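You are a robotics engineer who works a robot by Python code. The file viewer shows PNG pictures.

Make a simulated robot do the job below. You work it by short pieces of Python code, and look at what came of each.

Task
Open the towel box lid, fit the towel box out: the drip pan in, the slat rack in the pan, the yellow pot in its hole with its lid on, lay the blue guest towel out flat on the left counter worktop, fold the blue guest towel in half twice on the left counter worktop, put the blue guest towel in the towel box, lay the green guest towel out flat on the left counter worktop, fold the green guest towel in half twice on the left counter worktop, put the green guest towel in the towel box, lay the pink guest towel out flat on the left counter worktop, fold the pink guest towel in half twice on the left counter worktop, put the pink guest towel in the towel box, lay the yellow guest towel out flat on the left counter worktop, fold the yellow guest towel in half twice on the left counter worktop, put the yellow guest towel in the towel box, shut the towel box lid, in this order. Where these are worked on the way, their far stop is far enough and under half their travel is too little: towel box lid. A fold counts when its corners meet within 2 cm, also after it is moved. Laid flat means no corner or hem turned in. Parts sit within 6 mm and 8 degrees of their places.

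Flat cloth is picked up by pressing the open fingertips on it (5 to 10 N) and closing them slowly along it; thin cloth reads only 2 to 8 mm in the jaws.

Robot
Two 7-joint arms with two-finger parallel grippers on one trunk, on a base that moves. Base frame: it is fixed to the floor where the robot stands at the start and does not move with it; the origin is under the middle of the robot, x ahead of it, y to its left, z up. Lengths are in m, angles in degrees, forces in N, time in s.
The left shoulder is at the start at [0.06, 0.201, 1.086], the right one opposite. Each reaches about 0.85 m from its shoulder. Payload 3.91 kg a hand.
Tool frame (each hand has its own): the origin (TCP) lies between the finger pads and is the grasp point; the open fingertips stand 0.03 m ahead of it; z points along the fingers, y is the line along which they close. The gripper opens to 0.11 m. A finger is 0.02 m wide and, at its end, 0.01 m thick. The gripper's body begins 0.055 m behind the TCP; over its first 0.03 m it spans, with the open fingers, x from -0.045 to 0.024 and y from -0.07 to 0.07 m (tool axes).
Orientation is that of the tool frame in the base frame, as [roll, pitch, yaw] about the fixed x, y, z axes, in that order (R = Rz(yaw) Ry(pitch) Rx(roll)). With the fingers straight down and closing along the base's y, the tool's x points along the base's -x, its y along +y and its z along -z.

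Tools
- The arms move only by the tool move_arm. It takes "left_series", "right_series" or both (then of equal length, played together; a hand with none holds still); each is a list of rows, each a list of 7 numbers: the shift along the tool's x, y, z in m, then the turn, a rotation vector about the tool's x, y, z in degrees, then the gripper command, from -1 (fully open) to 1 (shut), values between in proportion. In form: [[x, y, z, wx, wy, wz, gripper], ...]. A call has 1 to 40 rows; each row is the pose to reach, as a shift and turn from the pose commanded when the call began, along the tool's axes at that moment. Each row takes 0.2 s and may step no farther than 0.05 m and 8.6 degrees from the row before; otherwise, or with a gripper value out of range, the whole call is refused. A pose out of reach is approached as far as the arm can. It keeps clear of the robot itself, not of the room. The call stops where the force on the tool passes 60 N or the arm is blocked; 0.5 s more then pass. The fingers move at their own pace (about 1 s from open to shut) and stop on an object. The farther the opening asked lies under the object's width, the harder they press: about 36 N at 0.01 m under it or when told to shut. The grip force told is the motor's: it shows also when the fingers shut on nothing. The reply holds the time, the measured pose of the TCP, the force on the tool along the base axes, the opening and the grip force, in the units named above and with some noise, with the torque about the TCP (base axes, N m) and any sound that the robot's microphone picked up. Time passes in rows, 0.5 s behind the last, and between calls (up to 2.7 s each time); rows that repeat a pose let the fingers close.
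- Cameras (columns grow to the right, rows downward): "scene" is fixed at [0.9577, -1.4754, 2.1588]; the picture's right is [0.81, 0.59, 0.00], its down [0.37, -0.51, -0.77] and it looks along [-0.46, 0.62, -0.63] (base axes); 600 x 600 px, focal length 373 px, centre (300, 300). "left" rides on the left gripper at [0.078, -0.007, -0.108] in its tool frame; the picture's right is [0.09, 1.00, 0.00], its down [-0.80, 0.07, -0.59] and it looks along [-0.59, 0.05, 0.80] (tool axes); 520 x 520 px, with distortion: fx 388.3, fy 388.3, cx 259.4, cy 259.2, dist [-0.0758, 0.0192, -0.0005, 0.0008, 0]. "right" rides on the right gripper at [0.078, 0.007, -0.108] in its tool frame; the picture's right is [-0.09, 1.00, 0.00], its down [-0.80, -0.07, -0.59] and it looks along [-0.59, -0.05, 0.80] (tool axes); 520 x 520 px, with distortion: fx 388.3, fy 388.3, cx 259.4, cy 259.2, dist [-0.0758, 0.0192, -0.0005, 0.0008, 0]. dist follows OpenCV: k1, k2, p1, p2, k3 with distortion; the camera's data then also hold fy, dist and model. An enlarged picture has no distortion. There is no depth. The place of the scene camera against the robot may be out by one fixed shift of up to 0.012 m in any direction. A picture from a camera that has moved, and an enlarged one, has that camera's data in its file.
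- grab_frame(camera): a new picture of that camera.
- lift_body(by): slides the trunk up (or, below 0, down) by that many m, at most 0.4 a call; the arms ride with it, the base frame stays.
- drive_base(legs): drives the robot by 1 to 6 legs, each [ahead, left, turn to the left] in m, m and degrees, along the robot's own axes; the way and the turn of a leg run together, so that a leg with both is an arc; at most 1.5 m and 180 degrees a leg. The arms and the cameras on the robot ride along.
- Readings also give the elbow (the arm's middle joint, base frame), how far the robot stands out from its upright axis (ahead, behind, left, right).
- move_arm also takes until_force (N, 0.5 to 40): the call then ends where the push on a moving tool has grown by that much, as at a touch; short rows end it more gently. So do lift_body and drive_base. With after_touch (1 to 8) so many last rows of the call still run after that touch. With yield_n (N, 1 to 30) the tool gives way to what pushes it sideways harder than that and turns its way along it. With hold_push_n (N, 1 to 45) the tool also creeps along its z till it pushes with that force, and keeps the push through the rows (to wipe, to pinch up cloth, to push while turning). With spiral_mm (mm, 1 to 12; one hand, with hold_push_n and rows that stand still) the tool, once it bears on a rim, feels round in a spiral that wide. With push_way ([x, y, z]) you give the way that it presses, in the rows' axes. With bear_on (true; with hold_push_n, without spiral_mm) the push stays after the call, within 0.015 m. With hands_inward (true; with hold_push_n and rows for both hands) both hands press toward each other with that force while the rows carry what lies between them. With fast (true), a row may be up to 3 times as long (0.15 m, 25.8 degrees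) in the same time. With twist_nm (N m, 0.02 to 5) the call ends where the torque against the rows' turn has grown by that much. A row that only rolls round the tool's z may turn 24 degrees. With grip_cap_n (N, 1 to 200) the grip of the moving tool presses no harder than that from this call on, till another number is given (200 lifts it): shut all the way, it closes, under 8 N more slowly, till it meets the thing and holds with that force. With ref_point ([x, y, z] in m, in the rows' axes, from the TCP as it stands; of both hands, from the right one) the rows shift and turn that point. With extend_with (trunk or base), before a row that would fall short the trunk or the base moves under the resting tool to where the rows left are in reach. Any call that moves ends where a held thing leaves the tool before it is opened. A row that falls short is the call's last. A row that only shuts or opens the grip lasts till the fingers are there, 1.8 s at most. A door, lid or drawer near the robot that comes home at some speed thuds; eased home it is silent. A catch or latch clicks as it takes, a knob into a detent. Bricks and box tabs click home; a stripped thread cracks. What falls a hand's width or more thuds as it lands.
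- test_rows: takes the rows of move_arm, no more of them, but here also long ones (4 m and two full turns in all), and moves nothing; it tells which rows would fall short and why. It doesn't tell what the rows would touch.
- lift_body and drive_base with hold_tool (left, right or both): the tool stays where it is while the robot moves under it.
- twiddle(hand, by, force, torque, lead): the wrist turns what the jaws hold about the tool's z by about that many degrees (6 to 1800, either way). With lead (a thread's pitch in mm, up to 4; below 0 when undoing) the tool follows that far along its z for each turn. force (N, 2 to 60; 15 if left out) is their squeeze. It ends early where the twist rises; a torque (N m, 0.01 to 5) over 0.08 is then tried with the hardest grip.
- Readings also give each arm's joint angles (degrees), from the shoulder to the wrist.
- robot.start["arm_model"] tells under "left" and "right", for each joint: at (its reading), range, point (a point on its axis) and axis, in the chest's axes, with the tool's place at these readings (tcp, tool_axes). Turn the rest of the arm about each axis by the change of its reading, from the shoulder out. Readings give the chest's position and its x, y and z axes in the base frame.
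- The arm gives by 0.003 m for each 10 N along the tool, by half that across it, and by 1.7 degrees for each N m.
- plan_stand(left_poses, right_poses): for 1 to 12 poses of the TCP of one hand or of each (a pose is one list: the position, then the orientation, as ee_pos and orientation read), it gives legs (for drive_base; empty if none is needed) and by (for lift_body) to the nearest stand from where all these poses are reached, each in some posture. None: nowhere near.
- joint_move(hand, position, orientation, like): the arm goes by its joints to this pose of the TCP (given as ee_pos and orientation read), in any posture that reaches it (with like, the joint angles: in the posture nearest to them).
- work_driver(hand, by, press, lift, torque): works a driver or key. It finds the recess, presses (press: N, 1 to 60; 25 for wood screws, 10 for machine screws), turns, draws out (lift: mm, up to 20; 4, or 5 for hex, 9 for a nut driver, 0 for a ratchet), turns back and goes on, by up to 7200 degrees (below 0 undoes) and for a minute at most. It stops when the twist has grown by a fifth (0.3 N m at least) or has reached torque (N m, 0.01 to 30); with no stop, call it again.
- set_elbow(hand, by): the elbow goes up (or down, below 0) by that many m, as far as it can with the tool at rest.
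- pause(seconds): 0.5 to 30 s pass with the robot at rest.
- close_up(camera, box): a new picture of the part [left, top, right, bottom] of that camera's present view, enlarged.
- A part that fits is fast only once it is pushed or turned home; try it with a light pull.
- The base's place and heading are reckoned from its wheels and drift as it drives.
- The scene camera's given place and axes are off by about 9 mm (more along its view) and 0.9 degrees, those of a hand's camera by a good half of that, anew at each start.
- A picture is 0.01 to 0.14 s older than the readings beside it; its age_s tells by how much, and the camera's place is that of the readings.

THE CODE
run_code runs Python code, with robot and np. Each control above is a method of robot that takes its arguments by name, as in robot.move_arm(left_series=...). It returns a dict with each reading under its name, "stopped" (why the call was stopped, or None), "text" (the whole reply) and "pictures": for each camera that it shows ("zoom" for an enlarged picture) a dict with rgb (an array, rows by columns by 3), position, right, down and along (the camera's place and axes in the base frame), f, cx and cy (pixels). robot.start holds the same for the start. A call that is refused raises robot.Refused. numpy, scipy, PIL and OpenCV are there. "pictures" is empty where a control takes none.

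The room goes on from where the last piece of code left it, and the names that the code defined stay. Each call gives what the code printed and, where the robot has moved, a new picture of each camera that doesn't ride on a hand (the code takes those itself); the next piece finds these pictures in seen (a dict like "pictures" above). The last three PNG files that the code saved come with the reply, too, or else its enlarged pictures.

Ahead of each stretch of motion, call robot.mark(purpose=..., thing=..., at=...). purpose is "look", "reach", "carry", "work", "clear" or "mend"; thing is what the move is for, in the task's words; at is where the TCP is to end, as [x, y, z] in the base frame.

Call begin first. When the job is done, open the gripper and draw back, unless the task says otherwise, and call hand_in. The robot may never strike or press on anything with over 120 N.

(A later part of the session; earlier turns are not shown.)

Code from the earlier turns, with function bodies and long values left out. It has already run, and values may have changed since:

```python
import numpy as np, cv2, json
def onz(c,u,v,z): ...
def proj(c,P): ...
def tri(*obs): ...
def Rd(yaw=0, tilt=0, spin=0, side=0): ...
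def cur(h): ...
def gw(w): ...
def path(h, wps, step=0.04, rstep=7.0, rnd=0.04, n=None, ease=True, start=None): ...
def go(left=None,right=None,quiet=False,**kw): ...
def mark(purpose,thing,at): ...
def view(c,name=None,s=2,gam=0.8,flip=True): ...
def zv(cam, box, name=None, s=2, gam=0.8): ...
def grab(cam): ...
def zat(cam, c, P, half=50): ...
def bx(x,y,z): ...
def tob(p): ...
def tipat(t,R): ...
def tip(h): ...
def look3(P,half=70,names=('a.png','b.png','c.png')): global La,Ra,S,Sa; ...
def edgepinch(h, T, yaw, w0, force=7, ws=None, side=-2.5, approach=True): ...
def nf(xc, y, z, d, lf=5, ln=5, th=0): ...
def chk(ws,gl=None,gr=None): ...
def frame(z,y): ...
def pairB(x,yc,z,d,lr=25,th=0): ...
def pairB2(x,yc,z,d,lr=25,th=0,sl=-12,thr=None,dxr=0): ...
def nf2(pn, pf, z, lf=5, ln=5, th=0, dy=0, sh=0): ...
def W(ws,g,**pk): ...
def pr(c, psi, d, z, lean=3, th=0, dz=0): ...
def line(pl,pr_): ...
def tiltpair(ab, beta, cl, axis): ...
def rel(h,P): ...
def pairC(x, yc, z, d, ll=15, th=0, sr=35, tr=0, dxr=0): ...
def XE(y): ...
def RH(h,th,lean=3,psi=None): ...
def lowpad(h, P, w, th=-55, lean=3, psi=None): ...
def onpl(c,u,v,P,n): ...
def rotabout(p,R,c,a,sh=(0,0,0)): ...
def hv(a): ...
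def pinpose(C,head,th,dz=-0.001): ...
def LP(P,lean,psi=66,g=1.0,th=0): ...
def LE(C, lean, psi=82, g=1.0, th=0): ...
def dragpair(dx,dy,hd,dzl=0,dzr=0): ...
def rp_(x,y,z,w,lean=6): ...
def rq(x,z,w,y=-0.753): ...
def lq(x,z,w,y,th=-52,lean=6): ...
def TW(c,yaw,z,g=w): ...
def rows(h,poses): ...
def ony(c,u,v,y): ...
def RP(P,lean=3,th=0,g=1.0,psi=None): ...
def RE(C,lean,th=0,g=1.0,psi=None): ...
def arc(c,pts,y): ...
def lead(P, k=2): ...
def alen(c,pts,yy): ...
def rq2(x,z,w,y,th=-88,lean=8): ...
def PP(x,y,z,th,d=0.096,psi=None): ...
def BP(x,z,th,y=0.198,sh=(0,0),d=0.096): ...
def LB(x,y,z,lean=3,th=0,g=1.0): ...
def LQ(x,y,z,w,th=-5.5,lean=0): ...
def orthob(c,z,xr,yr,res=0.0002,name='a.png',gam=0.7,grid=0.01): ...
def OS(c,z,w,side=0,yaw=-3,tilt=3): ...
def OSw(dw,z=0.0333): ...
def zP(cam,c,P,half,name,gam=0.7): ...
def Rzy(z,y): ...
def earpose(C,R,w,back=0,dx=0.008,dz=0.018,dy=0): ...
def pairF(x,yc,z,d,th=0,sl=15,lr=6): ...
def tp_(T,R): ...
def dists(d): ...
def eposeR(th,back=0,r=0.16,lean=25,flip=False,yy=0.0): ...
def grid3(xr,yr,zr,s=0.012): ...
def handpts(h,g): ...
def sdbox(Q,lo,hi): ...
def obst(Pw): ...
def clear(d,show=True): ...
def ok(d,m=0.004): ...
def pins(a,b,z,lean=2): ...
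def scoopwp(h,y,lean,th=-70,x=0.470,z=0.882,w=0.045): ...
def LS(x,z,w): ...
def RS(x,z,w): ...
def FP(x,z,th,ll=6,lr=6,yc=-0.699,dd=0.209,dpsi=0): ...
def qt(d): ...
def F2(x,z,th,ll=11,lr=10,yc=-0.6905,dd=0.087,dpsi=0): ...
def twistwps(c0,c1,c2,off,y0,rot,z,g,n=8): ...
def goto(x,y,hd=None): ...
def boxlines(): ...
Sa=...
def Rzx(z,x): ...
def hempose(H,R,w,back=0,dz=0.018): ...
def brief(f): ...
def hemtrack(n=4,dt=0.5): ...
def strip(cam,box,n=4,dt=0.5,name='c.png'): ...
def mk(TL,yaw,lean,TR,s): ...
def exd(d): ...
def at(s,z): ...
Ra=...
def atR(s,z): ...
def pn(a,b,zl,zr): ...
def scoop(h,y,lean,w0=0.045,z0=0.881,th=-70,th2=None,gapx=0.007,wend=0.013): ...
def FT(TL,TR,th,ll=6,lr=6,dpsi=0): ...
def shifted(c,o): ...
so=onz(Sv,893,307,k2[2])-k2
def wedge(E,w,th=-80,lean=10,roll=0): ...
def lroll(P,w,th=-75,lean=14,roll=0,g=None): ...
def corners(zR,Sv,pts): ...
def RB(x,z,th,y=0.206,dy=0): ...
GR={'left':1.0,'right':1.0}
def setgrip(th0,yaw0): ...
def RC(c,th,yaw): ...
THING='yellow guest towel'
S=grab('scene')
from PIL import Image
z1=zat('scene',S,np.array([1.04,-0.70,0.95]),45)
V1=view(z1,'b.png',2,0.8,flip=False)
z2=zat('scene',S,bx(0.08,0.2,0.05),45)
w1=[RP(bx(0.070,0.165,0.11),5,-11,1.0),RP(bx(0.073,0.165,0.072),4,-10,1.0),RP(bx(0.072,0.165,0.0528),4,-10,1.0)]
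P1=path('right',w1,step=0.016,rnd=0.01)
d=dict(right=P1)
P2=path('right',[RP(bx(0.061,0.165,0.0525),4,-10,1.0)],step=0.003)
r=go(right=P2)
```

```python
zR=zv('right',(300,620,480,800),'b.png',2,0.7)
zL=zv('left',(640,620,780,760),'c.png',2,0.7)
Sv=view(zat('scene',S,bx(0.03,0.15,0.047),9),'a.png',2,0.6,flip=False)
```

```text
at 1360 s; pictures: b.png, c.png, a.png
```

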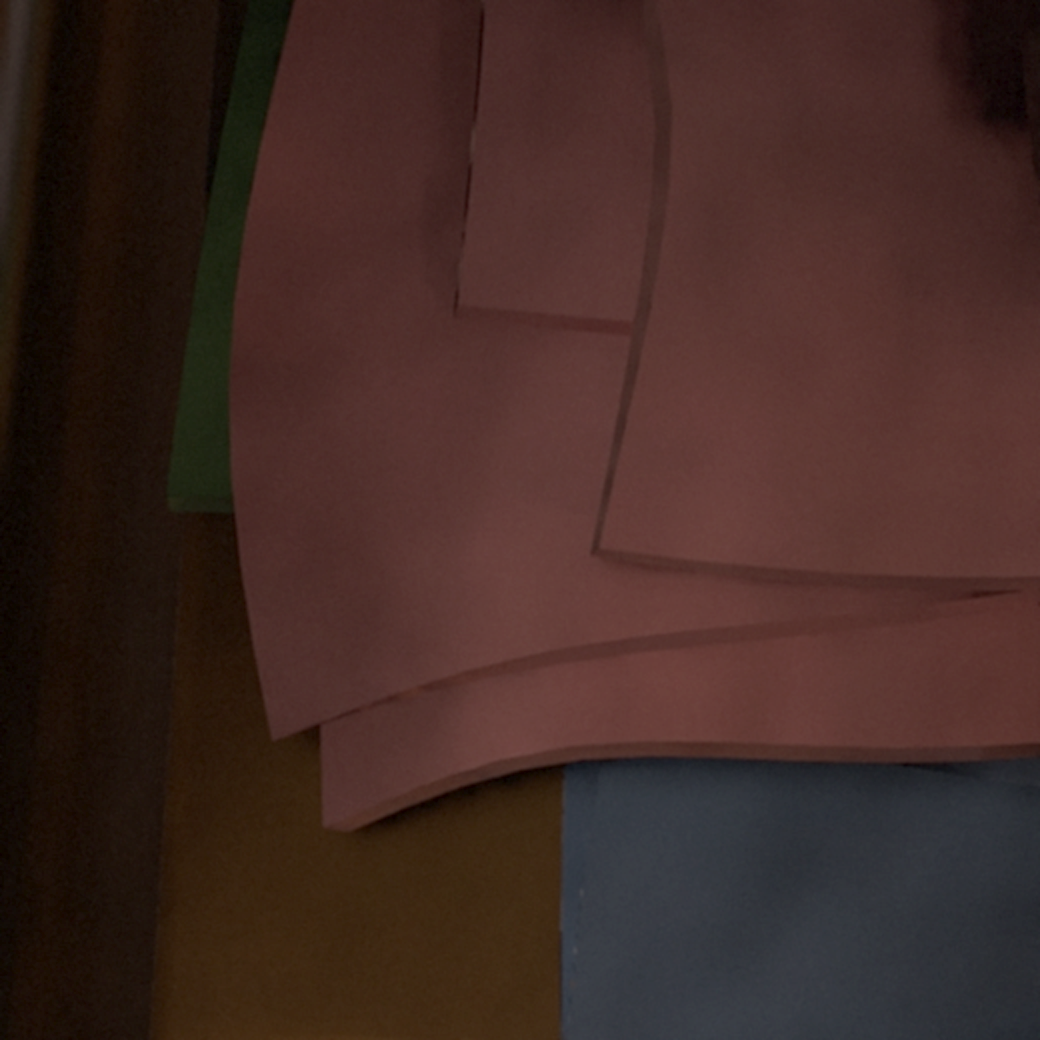

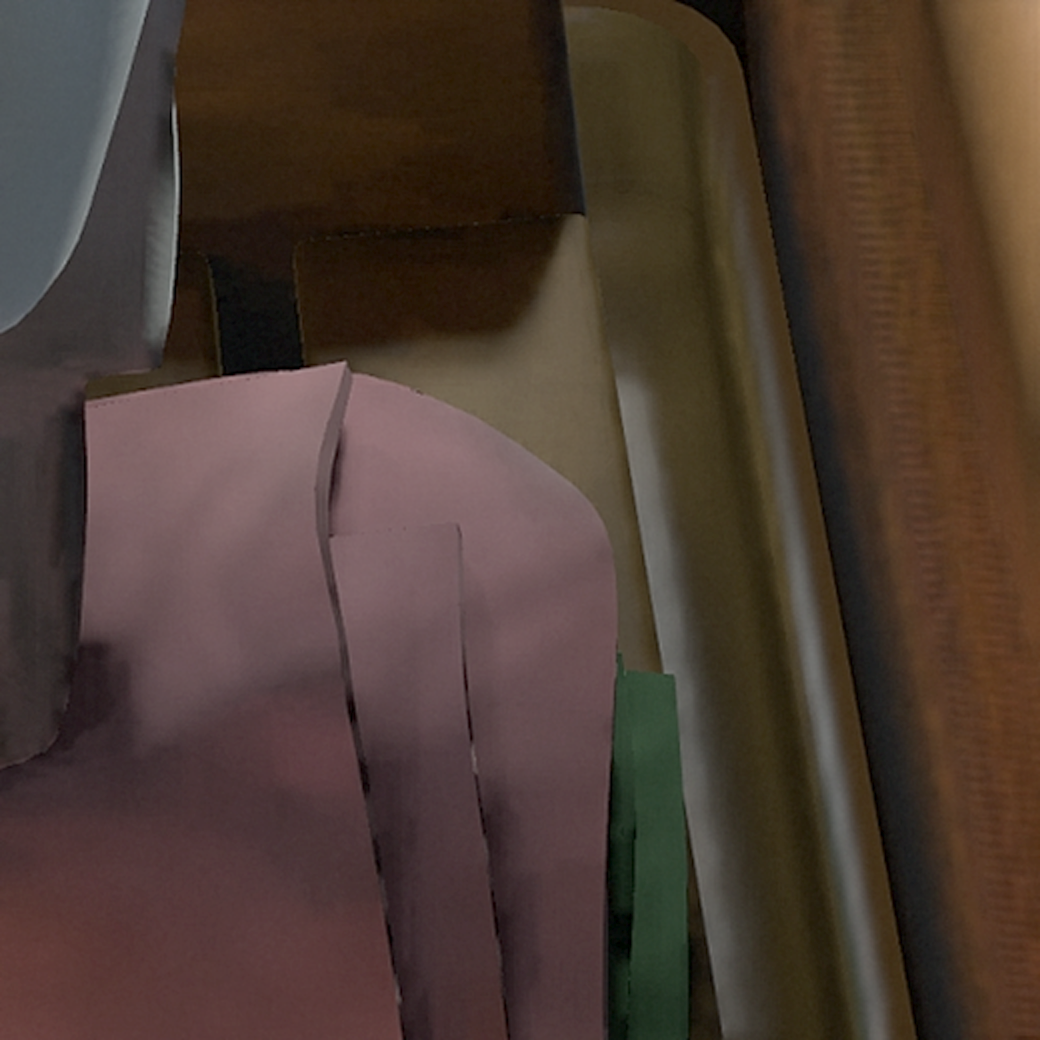

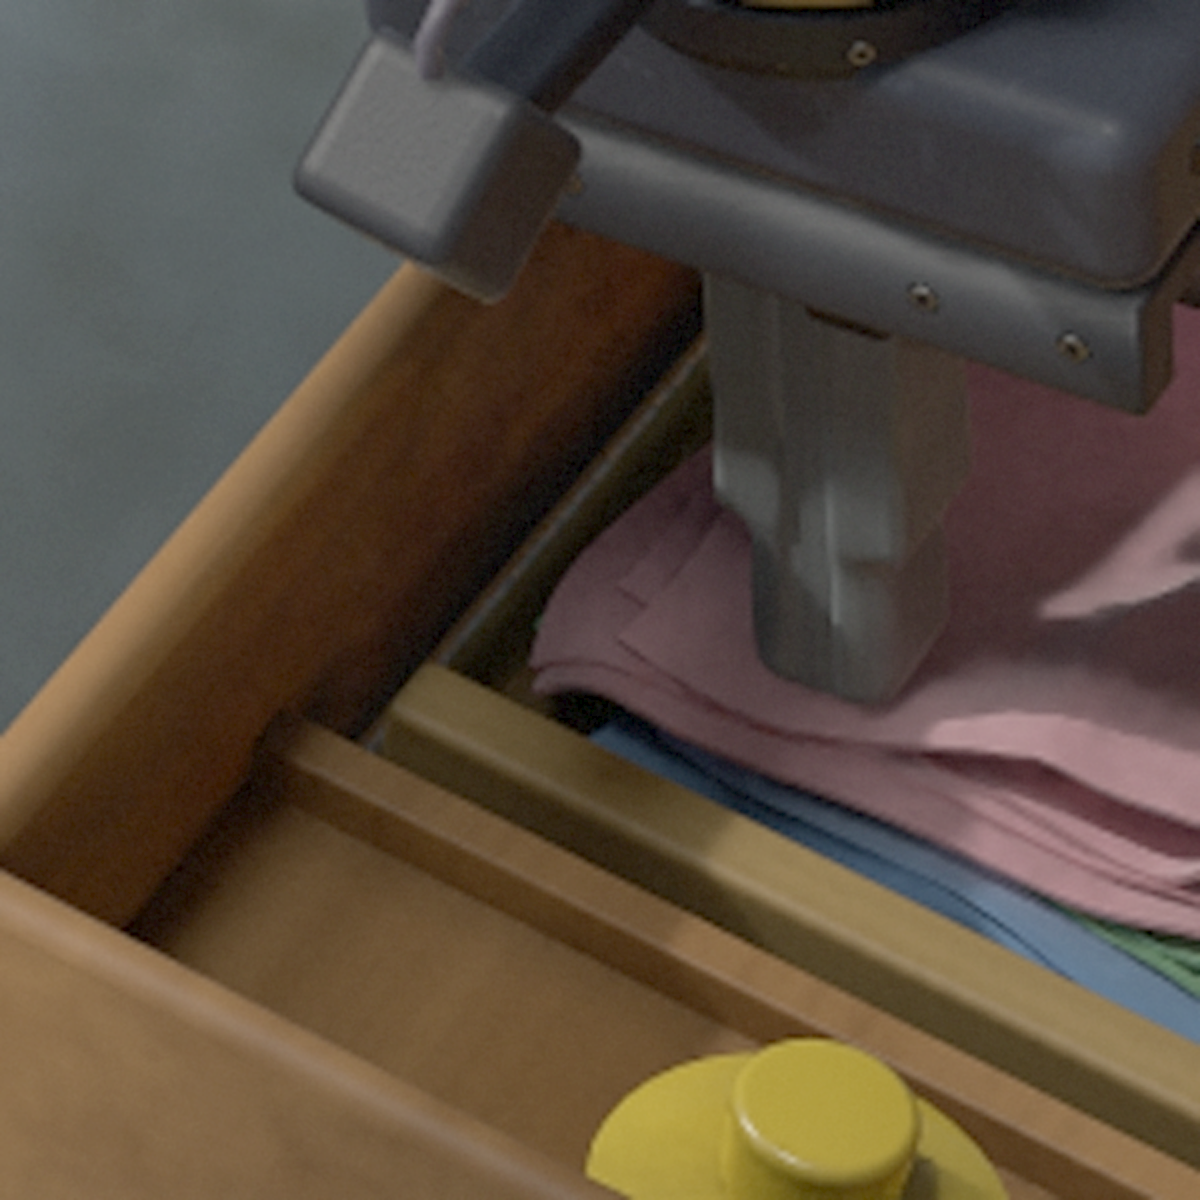

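```python
corners(zR,Sv,(('bot',(335,826),(535,690)),('2nd',(274,739),(530,667)),('3rd',(457,312),(616,584)),('top',(596,550),(619,635))))
for n,a,b in (('top',(596,550),(346,364)),('3rd',(457,312),(458,525))):
    P,res=tri((zR,*a),(zL,*b)); print(n,np.round(tob(P),4),res)
```

```text
bot (array([ 0.5712, -0.3532,  0.9453]), [0.0037, 0.0037])
2nd (array([ 0.569 , -0.3503,  0.946 ]), [0.0038, 0.0038])
3rd (array([ 0.5755, -0.3432,  0.9617]), [0.0036, 0.0036])
top (array([ 0.58  , -0.3515,  0.9612]), [0.0033, 0.0033])
bot 2nd [ 2.2 -2.9 -0.7] 3.7
bot 3rd [ -4.3 -10.  -16.4] 19.7
bot top [ -8.8  -1.7 -15.9] 18.3
2nd 3rd [ -6.5  -7.1 -15.7] 18.4
2nd top [-11.    1.2 -15.2] 18.8
3rd top [-4.5  8.3  0.5] 9.4
top [0.0342 0.1474 0.0538] [0.0002, 0.0002]
3rd [0.0295 0.1575 0.0517] [0.0001, 0.0001]
at 1360 s; pictures: none, as the robot has not moved
```

```python
print(np.round(Rd(30,60,0),2)); print(np.round(Rd(-45,62,0),2)); print(np.round(Rd(10,50,0),2))
e=RP(bx(0.05,0.15,0.185),6,-12,gw(0.04))
mark('clear','pink guest towel',e[0])
P=path('right',[RP(bx(0.0595,0.165,0.075),4,-10,1.0),RP(bx(0.056,0.160,0.12),5,-11,1.0),e],step=0.025,rnd=0.01)
d=dict(right=P); print(len(P)); 
if ok(d): r=go(**d)
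look3(bx(0.035,0.152,0.048),14)
Sv=Sa
pr_=proj(Ra,bx(0.028,0.15,0.047)); print(pr_)
u,v=pr_[:2]
zR=zv('right',(u-70,v-70,u+70,v+70),'c.png',2,0.7)
```

```text
[[-0.43 -0.5   0.75]
 [-0.25  0.87  0.43]
 [-0.87  0.   -0.5 ]]
[[-0.33  0.71  0.62]
 [ 0.33  0.71 -0.62]
 [-0.88  0.   -0.47]]
[[-0.63 -0.17  0.75]
 [-0.11  0.98  0.13]
 [-0.77  0.   -0.64]]
7
clearance mm: all over 25
every row is in reach
t=1361.6 stop=None
 r p=[0.5911, -0.3498, 1.122] o=[-167.9, 5.7, -91.1] F=[0.4, 0.6, -0.5] M=[-0.08, 0.08, -0.02] w=0.0403 gf=0.1 q=[-72.6, 57.9, -22.0, 56.6, 1.0, 73.5, -33.3]
  >> right joints allow a turn about the tool's z of: [230.0, -150.0]
[383.7476 870.4652]
at 1362 s; pictures: scene, a.png, b.png, c.png
```

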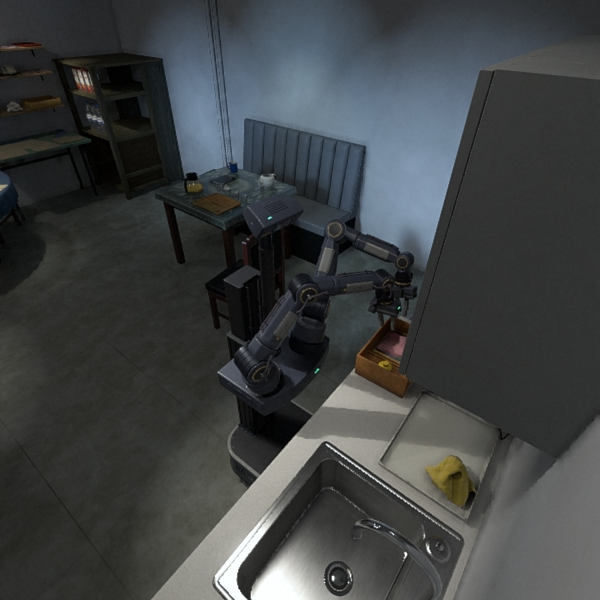

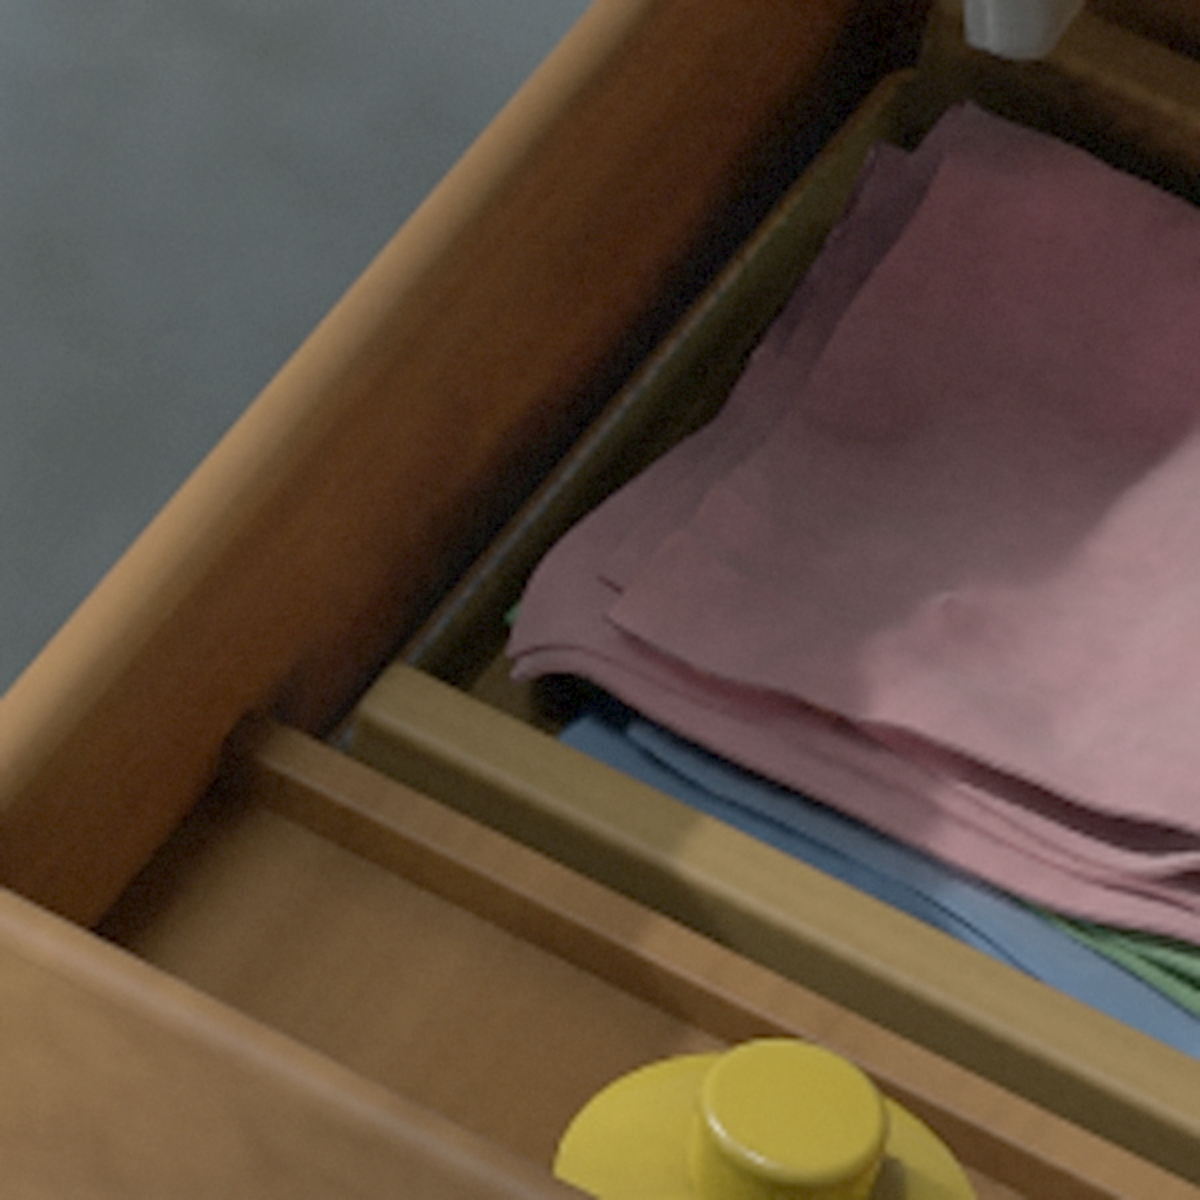

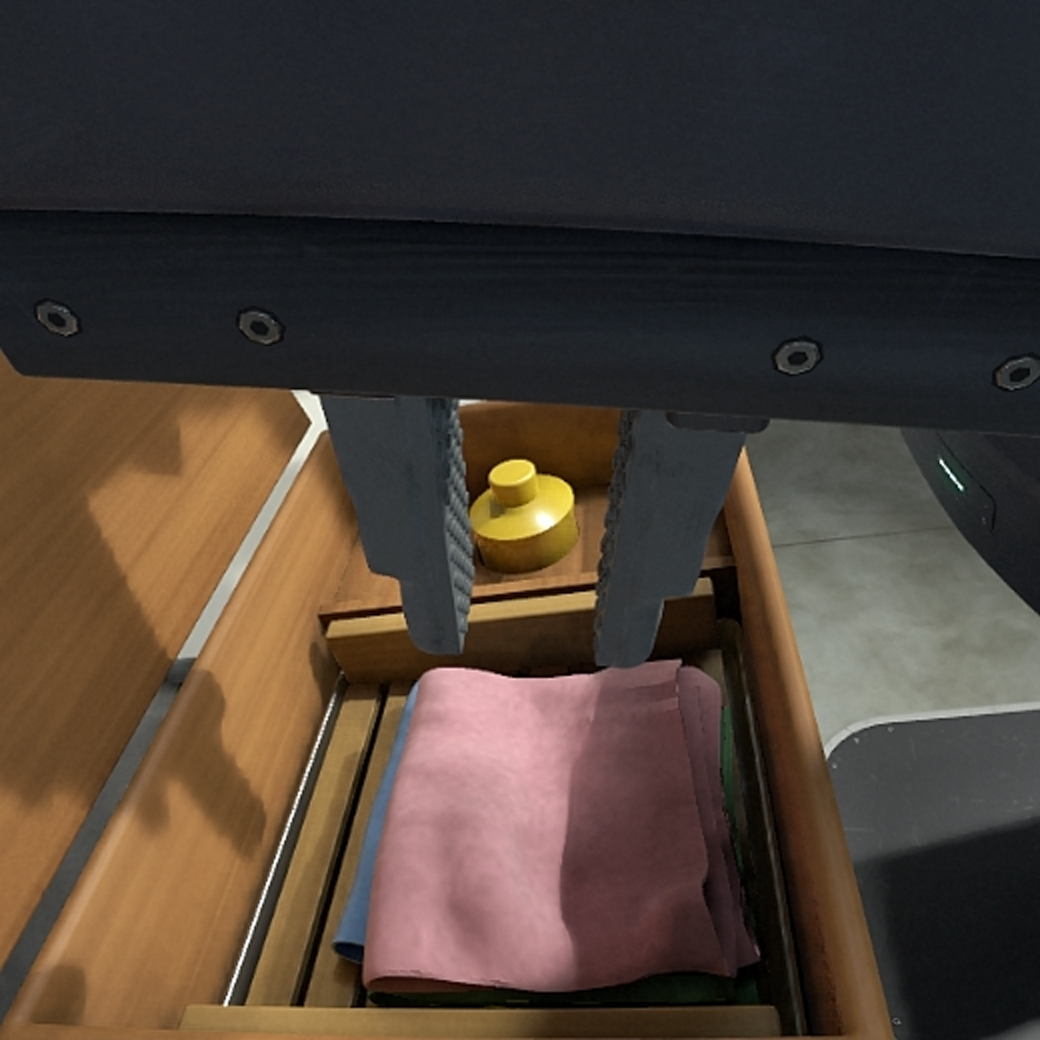

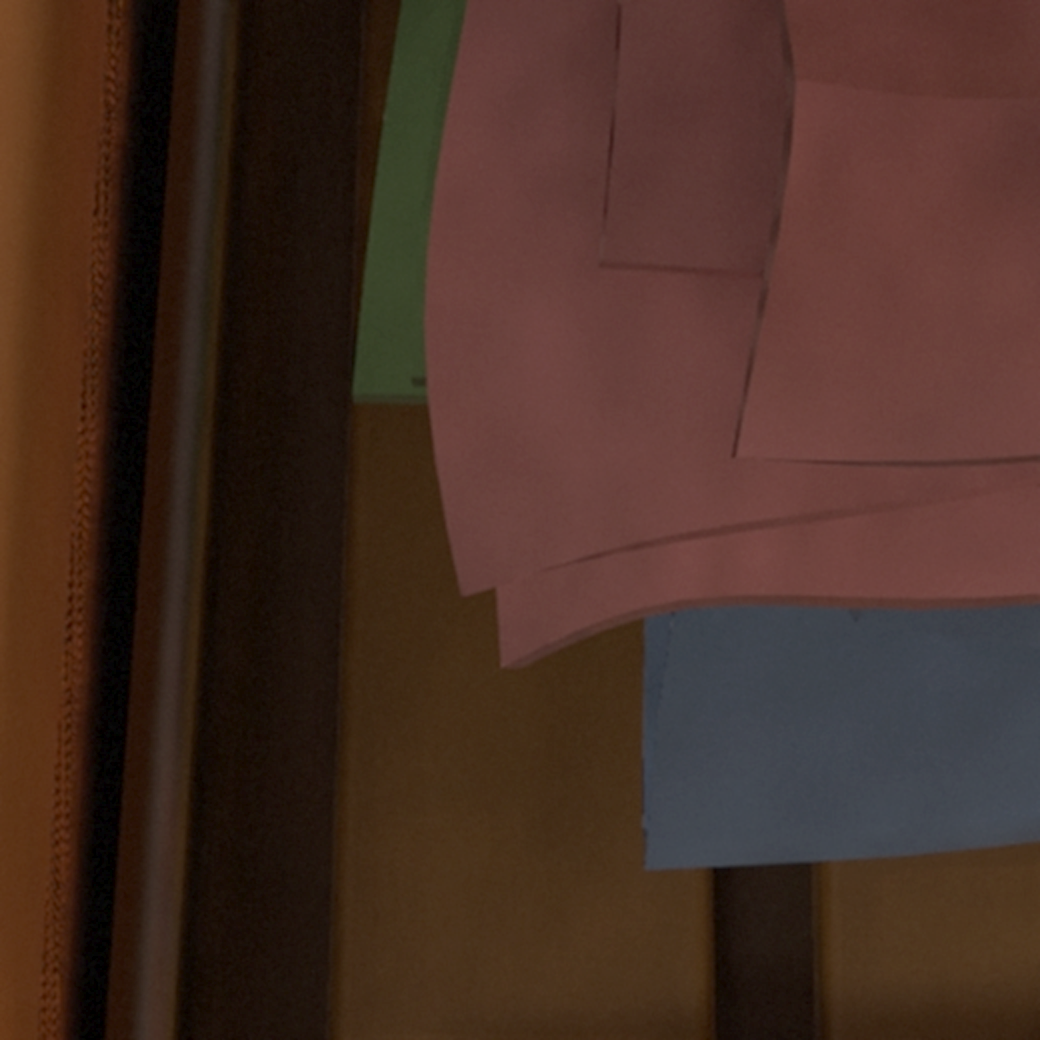

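```python
def avgz(cam,c,P,half,n=8):
    zs=[zat(cam,c,P,half) for i in range(n)]
    z=dict(zs[0]); z['rgb']=np.mean([q['rgb'].astype(float) for q in zs],0).round().astype(np.uint8); return z
zs=avgz('scene',S,bx(0.028,0.15,0.047),14,10)
Sv=view(zs,None,2,0.6,flip=False)
im=Sv['rgb'][500:760,440:700].astype(float)
lo,hi=np.percentile(im,1),np.percentile(im,99.5)
im=np.clip((im-lo)/(hi-lo),0,1)*255
Image.fromarray(im.astype(np.uint8)).resize((1040,1040),Image.BICUBIC).save('a.png')
zL=zv('left',(640,620,780,760),'b.png',2,0.7)
print(Sv['f'])
```

```text
11930.2
at 1362 s; pictures: a.png, b.png
```

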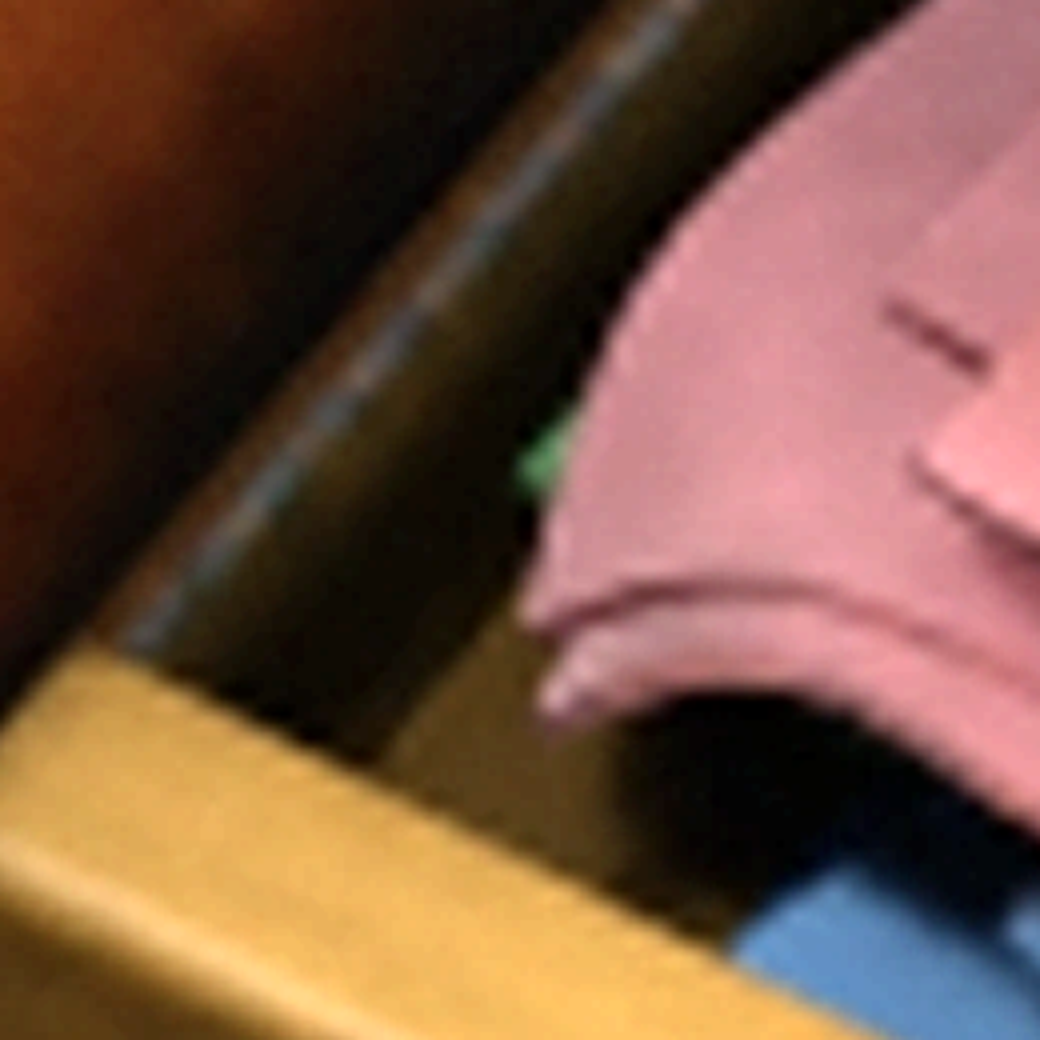

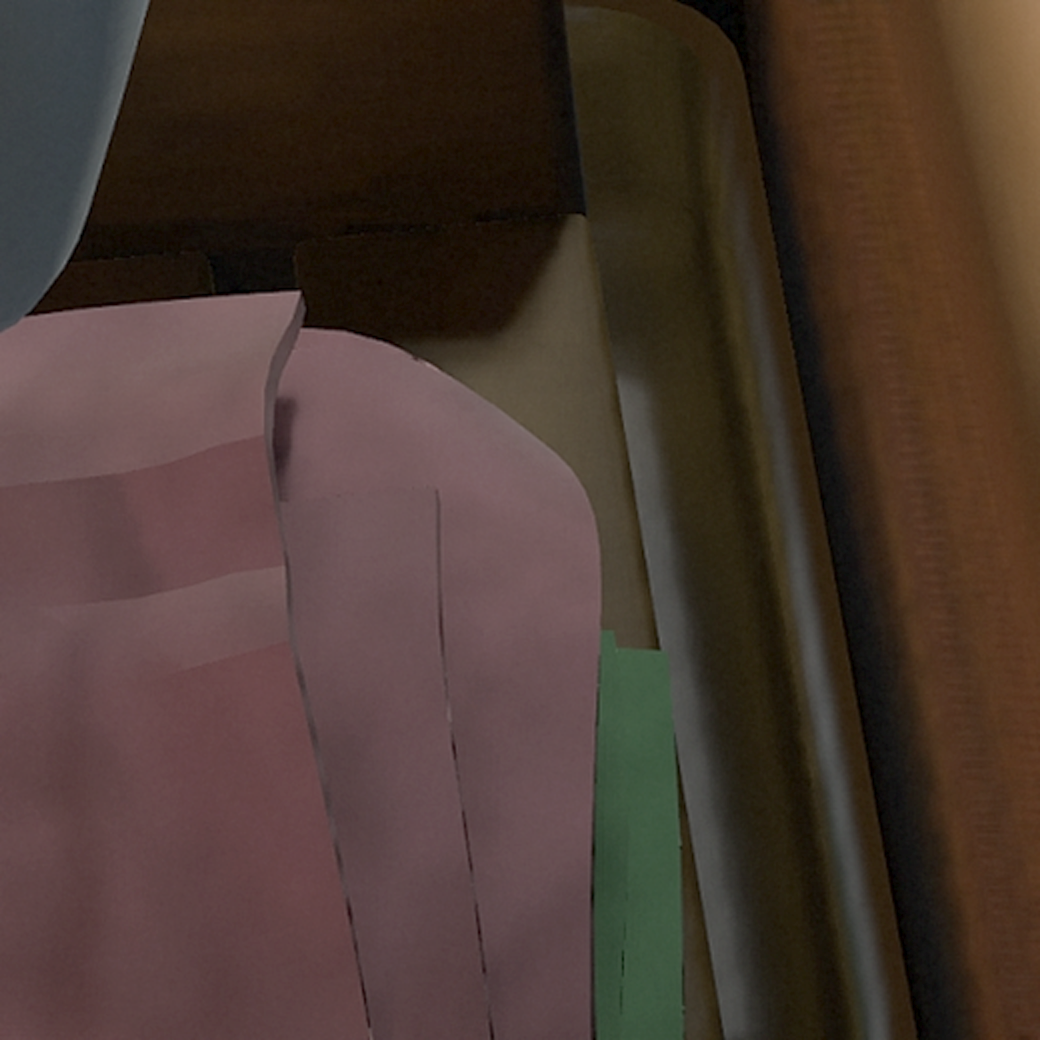

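```python
sc=lambda u,v:(440+u/4,500+v/4)
Rp=dict(bot=(503,666),snd=(463,596),trd=(601,265),top=(735,456),grn=(354,400))
Sp=dict(bot=sc(545,718),snd=sc(528,628),trd=sc(882,300),top=sc(912,458),grn=sc(520,478))
Lp=dict(top=(301,296),trd=(437,490),grn=(668,651))
offs=[]
for k in Lp:
    P,res=tri((zR,*Rp[k]),(zL,*Lp[k])); o=np.array(Sp[k])-proj(Sv,P)[:2]; offs.append(o); print(k,np.round(tob(P),4),res,np.round(o,1))
o=np.mean(offs[:2],0)
Q={}
for k in Rp:
    P,res=tri((zR,*Rp[k]),(Sv,*(np.array(Sp[k])-o))); Q[k]=tob(P); print(k,np.round(Q[k],4),res)
ks=['bot','snd','trd','top']
for i in range(4):
    for j in range(i+1,4): print(ks[i],ks[j],np.round((Q[ks[i]]-Q[ks[j]])*1000,1),round(np.linalg.norm(Q[ks[i]]-Q[ks[j]])*1000,1))
```

```text
top [0.0362 0.1481 0.0605] [0.0, 0.0] [-4.2 43.4]
trd [0.0305 0.1586 0.0561] [0.0, 0.0] [-5.8 44. ]
grn [0.0197 0.1583 0.0409] [0.0002, 0.0002] [-9.3 45.9]
bot [0.0268 0.1446 0.0447] [0.0001, 0.0001]
snd [0.0247 0.1474 0.0454] [0.0003, 0.0003]
trd [0.0305 0.1585 0.056 ] [0.0001, 0.0001]
top [0.0362 0.1482 0.0606] [0.0001, 0.0001]
grn [0.0195 0.1582 0.0405] [0.0004, 0.0004]
bot snd [ 2.1 -2.8 -0.8] 3.6
bot trd [ -3.7 -14.  -11.4] 18.4
bot top [ -9.4  -3.6 -15.9] 18.8
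snd trd [ -5.8 -11.1 -10.6] 16.4
snd top [-11.5  -0.8 -15.1] 19.0
trd top [-5.7 10.4 -4.5] 12.7
at 1362 s; pictures: none, as the robot has not moved
```

```python
mark('reach',THING,[0.93,-0.76,1.09])
goto(0.2435,-0.70)
print(tip('left'),tip('right'))
RG=Rd(30,60,0)
sm=onz(shifted(V1,so),560,430,0.995); print(sm)
pre=np.array([1.035,-0.70,0.985])-0.13*RG[:,2]
rw=[(tipat(np.array([0.66,-0.62,1.13]),Rd(-40,25,0)),Rd(-40,25,0),gw(0.06)),(tipat(np.array([0.77,-0.77,1.11]),Rd(10,48,0)),Rd(10,48,0),gw(0.088)),(tipat(pre,RG),RG,gw(0.088))]
RL=Rd(-45,62,0)
print(np.round(cur('right')[1],2)); print(np.round(Rd(-40,25,0),2)); print(np.round(cur('left')[1],2))
print(tipat(pre,RG))
```

```text
t=1363.1 stop=None
 l p=[0.6317, -0.3289, 1.121] o=[164.8, 15.6, 84.4] F=[0.1, 0.4, 0.6] M=[-0.04, 0.01, 0.0] w=0.0256 gf=0.1 q=[113.5, 19.8, 104.0, 99.9, -21.2, 70.7, -100.7]
 r p=[0.618, -0.4378, 1.1219] o=[-167.9, 5.7, -91.1] F=[0.4, 0.7, -0.6] M=[-0.1, 0.06, -0.02] w=0.0403 gf=0.0 q=[-72.6, 57.8, -22.0, 56.7, 1.0, 73.4, -33.3]
[0.2415, -0.6993, -1.8] [0.42, 0.29, 0.52, 0.29] [0.2449, -0.6957, 1.0866]
[ 0.6388 -0.3374  1.0931] [ 0.6243 -0.435   1.0927]
[ 1.0081 -0.6942  0.995 ]
[[-0.02 -0.98  0.21]
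 [-0.99  0.04  0.09]
 [-0.1  -0.21 -0.97]]
[[-0.69  0.64  0.32]
 [ 0.58  0.77 -0.27]
 [-0.42  0.   -0.91]]
[[ 0.09  0.97  0.24]
 [ 0.96 -0.02 -0.28]
 [-0.27  0.25 -0.93]]
[ 0.915  -0.7693  1.065 ]
at 1363 s; pictures: scene
```

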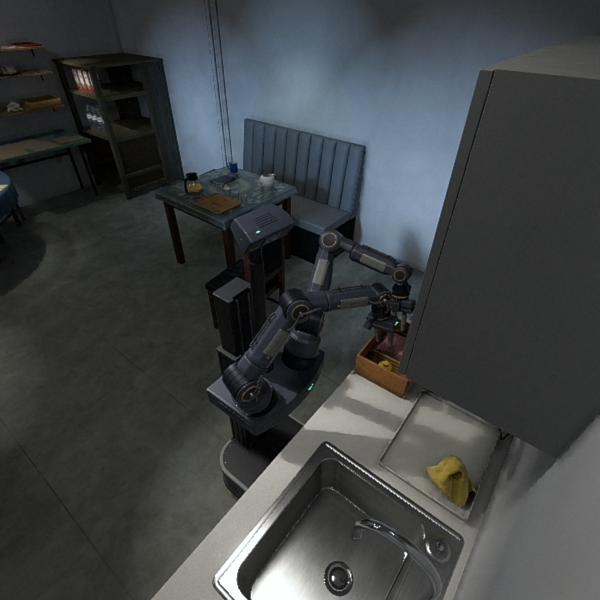

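```python
def T(p,R,w): return (tipat(np.array(p,float),R),R,gw(w) if w is not None else 1.0)
pre=np.array([1.025,-0.695,0.98])-0.135*RG[:,2]
rw=[T([0.665,-0.60,1.115],Rd(65,14,0),0.06),T([0.77,-0.76,1.10],Rd(36,44,0),0.088),T(pre,RG,0.088)]
d=dict(right=path('right',rw,step=0.04,rnd=0.06))
print(len(d['right']))
mark('reach',THING,rw[-1][0])
if ok(d): 
    r=go(**d); look3(np.array([1.03,-0.70,0.96]),45)
```

```text
16
clearance mm: all over 25
every row is in reach
t=1367.5 stop=None
 r p=[0.9006, -0.7659, 1.0619] o=[179.8, 59.7, -150.1] F=[0.7, 0.5, -1.0] M=[0.01, -0.03, -0.01] w=0.0882 gf=0.0 q=[0.1, 41.4, 15.8, 90.4, 33.3, -1.2, -68.0]
  >> right joints allow a turn about the tool's z of: [350.0, -230.0]
at 1368 s; pictures: scene, a.png, b.png, c.png
```

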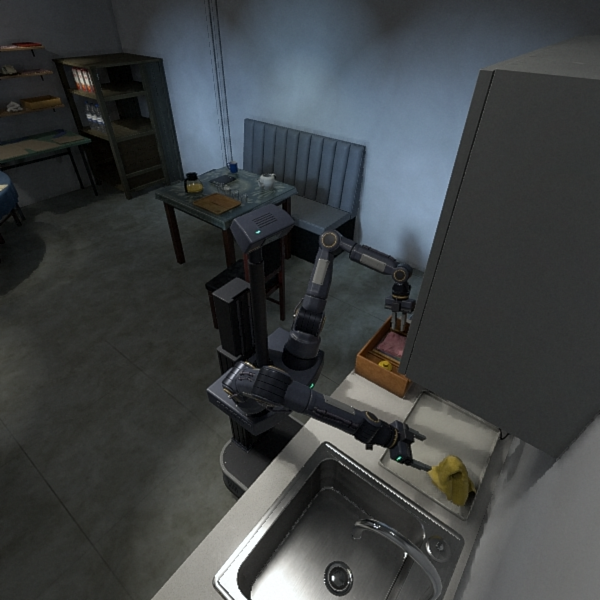

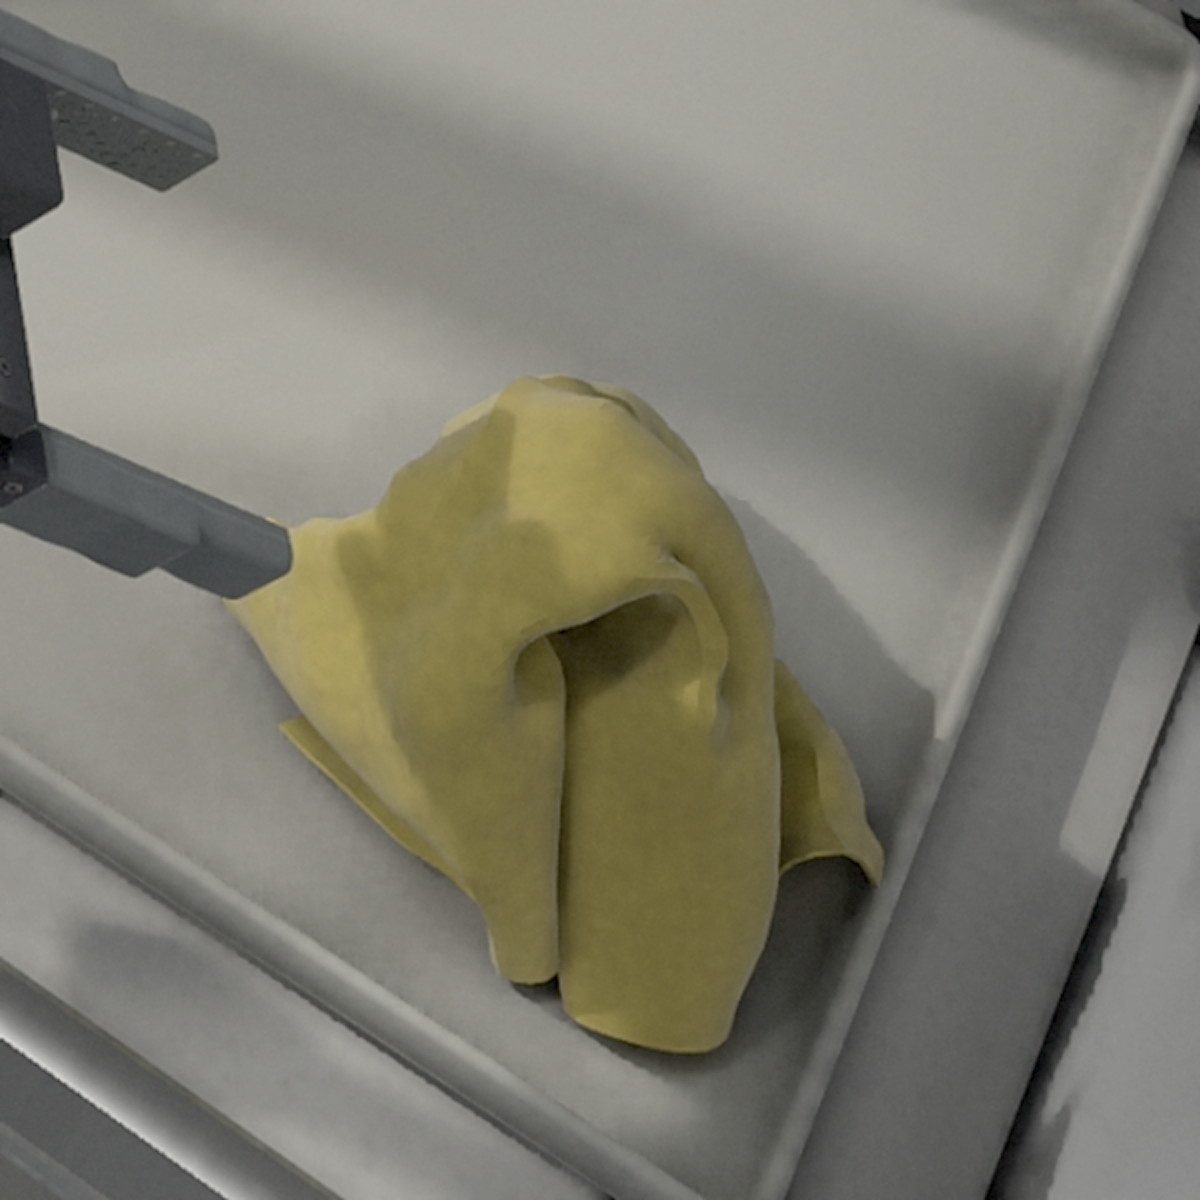

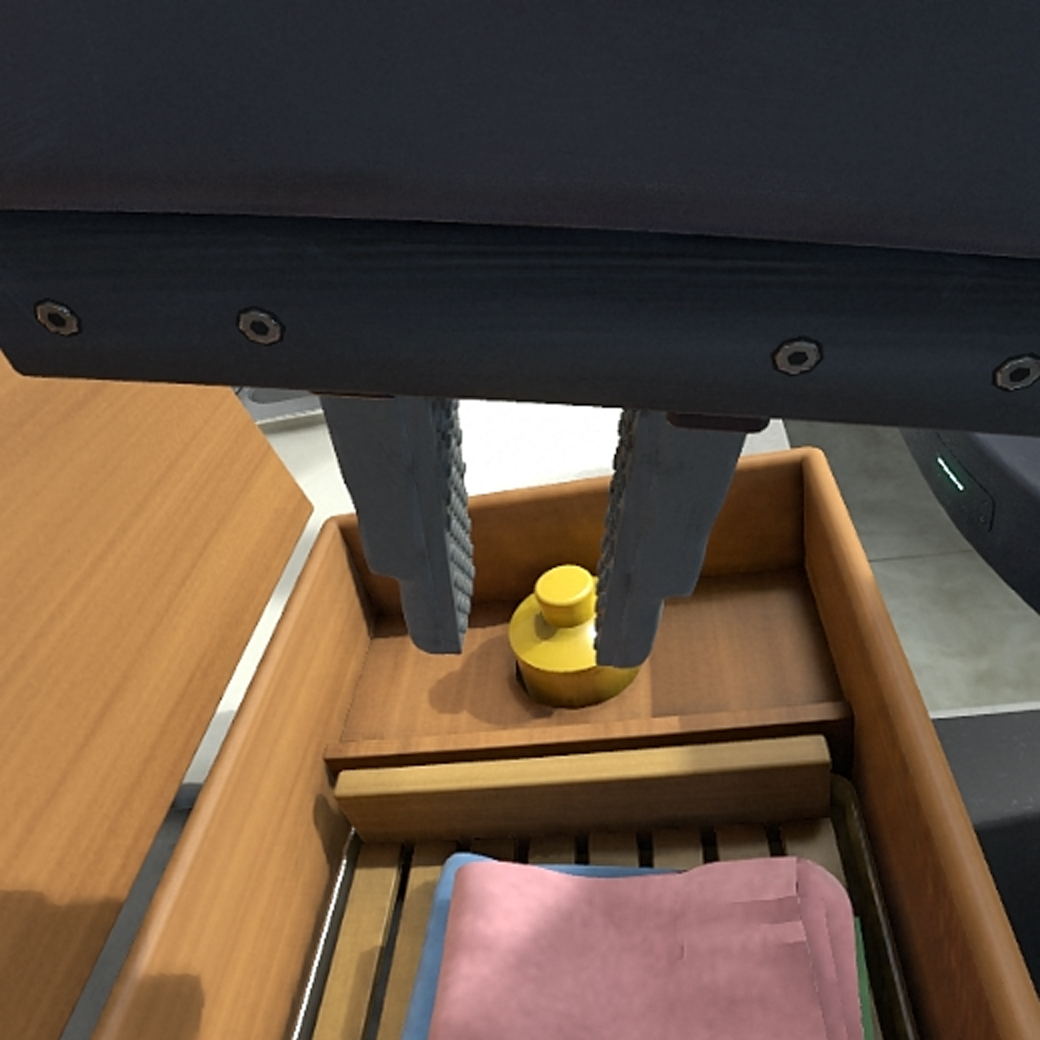

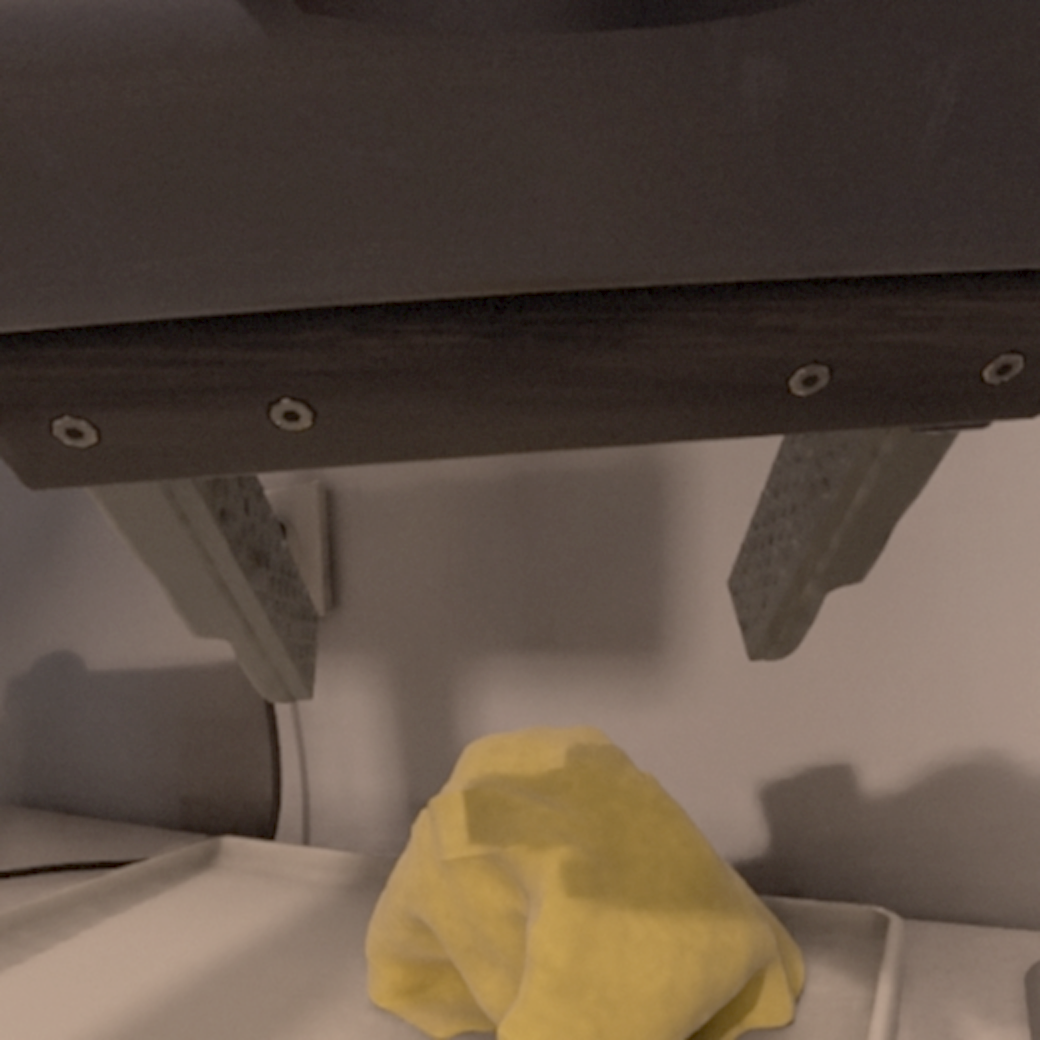

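```python
Ss=shifted(Sa,so)
for sp in [(540,400),(580,440),(620,480),(640,540)]:
    P,res=tri((Ra,540,729),(Ss,*sp)); print(sp,np.round(P,3),res,rel('right',P))
for rp,sp in [((590,728),(640,560)),((470,745),(530,385)),((803,975),(700,1050)),((790,1025),(510,980))]:
    P,res=tri((Ra,*rp),(Ss,*sp)); print(rp,sp,np.round(P,3),res,rel('right',P))
zR=zv('right',(330,660,830,1040),'c.png',2,0.8)
```

```text
(540, 400) [ 0.995 -0.709  1.019] [0.0083, 0.0083] [-18.4   1.6  86.3]
(580, 440) [ 1.005 -0.707  1.016] [0.005, 0.005] [-20.4  -1.7  96.4]
(620, 480) [ 1.015 -0.705  1.012] [0.0017, 0.0017] [-22.4  -5.1 106.5]
(640, 540) [ 1.022 -0.708  1.008] [0.0043, 0.0043] [-21.5 -10.5 112.9]
(590, 728) (640, 560) [ 1.025 -0.72   1.011] [0.0011, 0.0011] [-21.5 -22.7 108.6]
(470, 745) (530, 385) [ 0.99  -0.694  1.012] [0.0011, 0.0011] [-13.6  17.8  93.2]
(803, 975) (700, 1050) [ 1.08  -0.769  0.912] [0.0055, 0.0055] [ 52. -93. 178.]
(790, 1025) (510, 980) [ 1.039 -0.775  0.912] [0.0007, 0.0007] [ 70.9 -77.6 144.7]
at 1368 s; pictures: c.png
```

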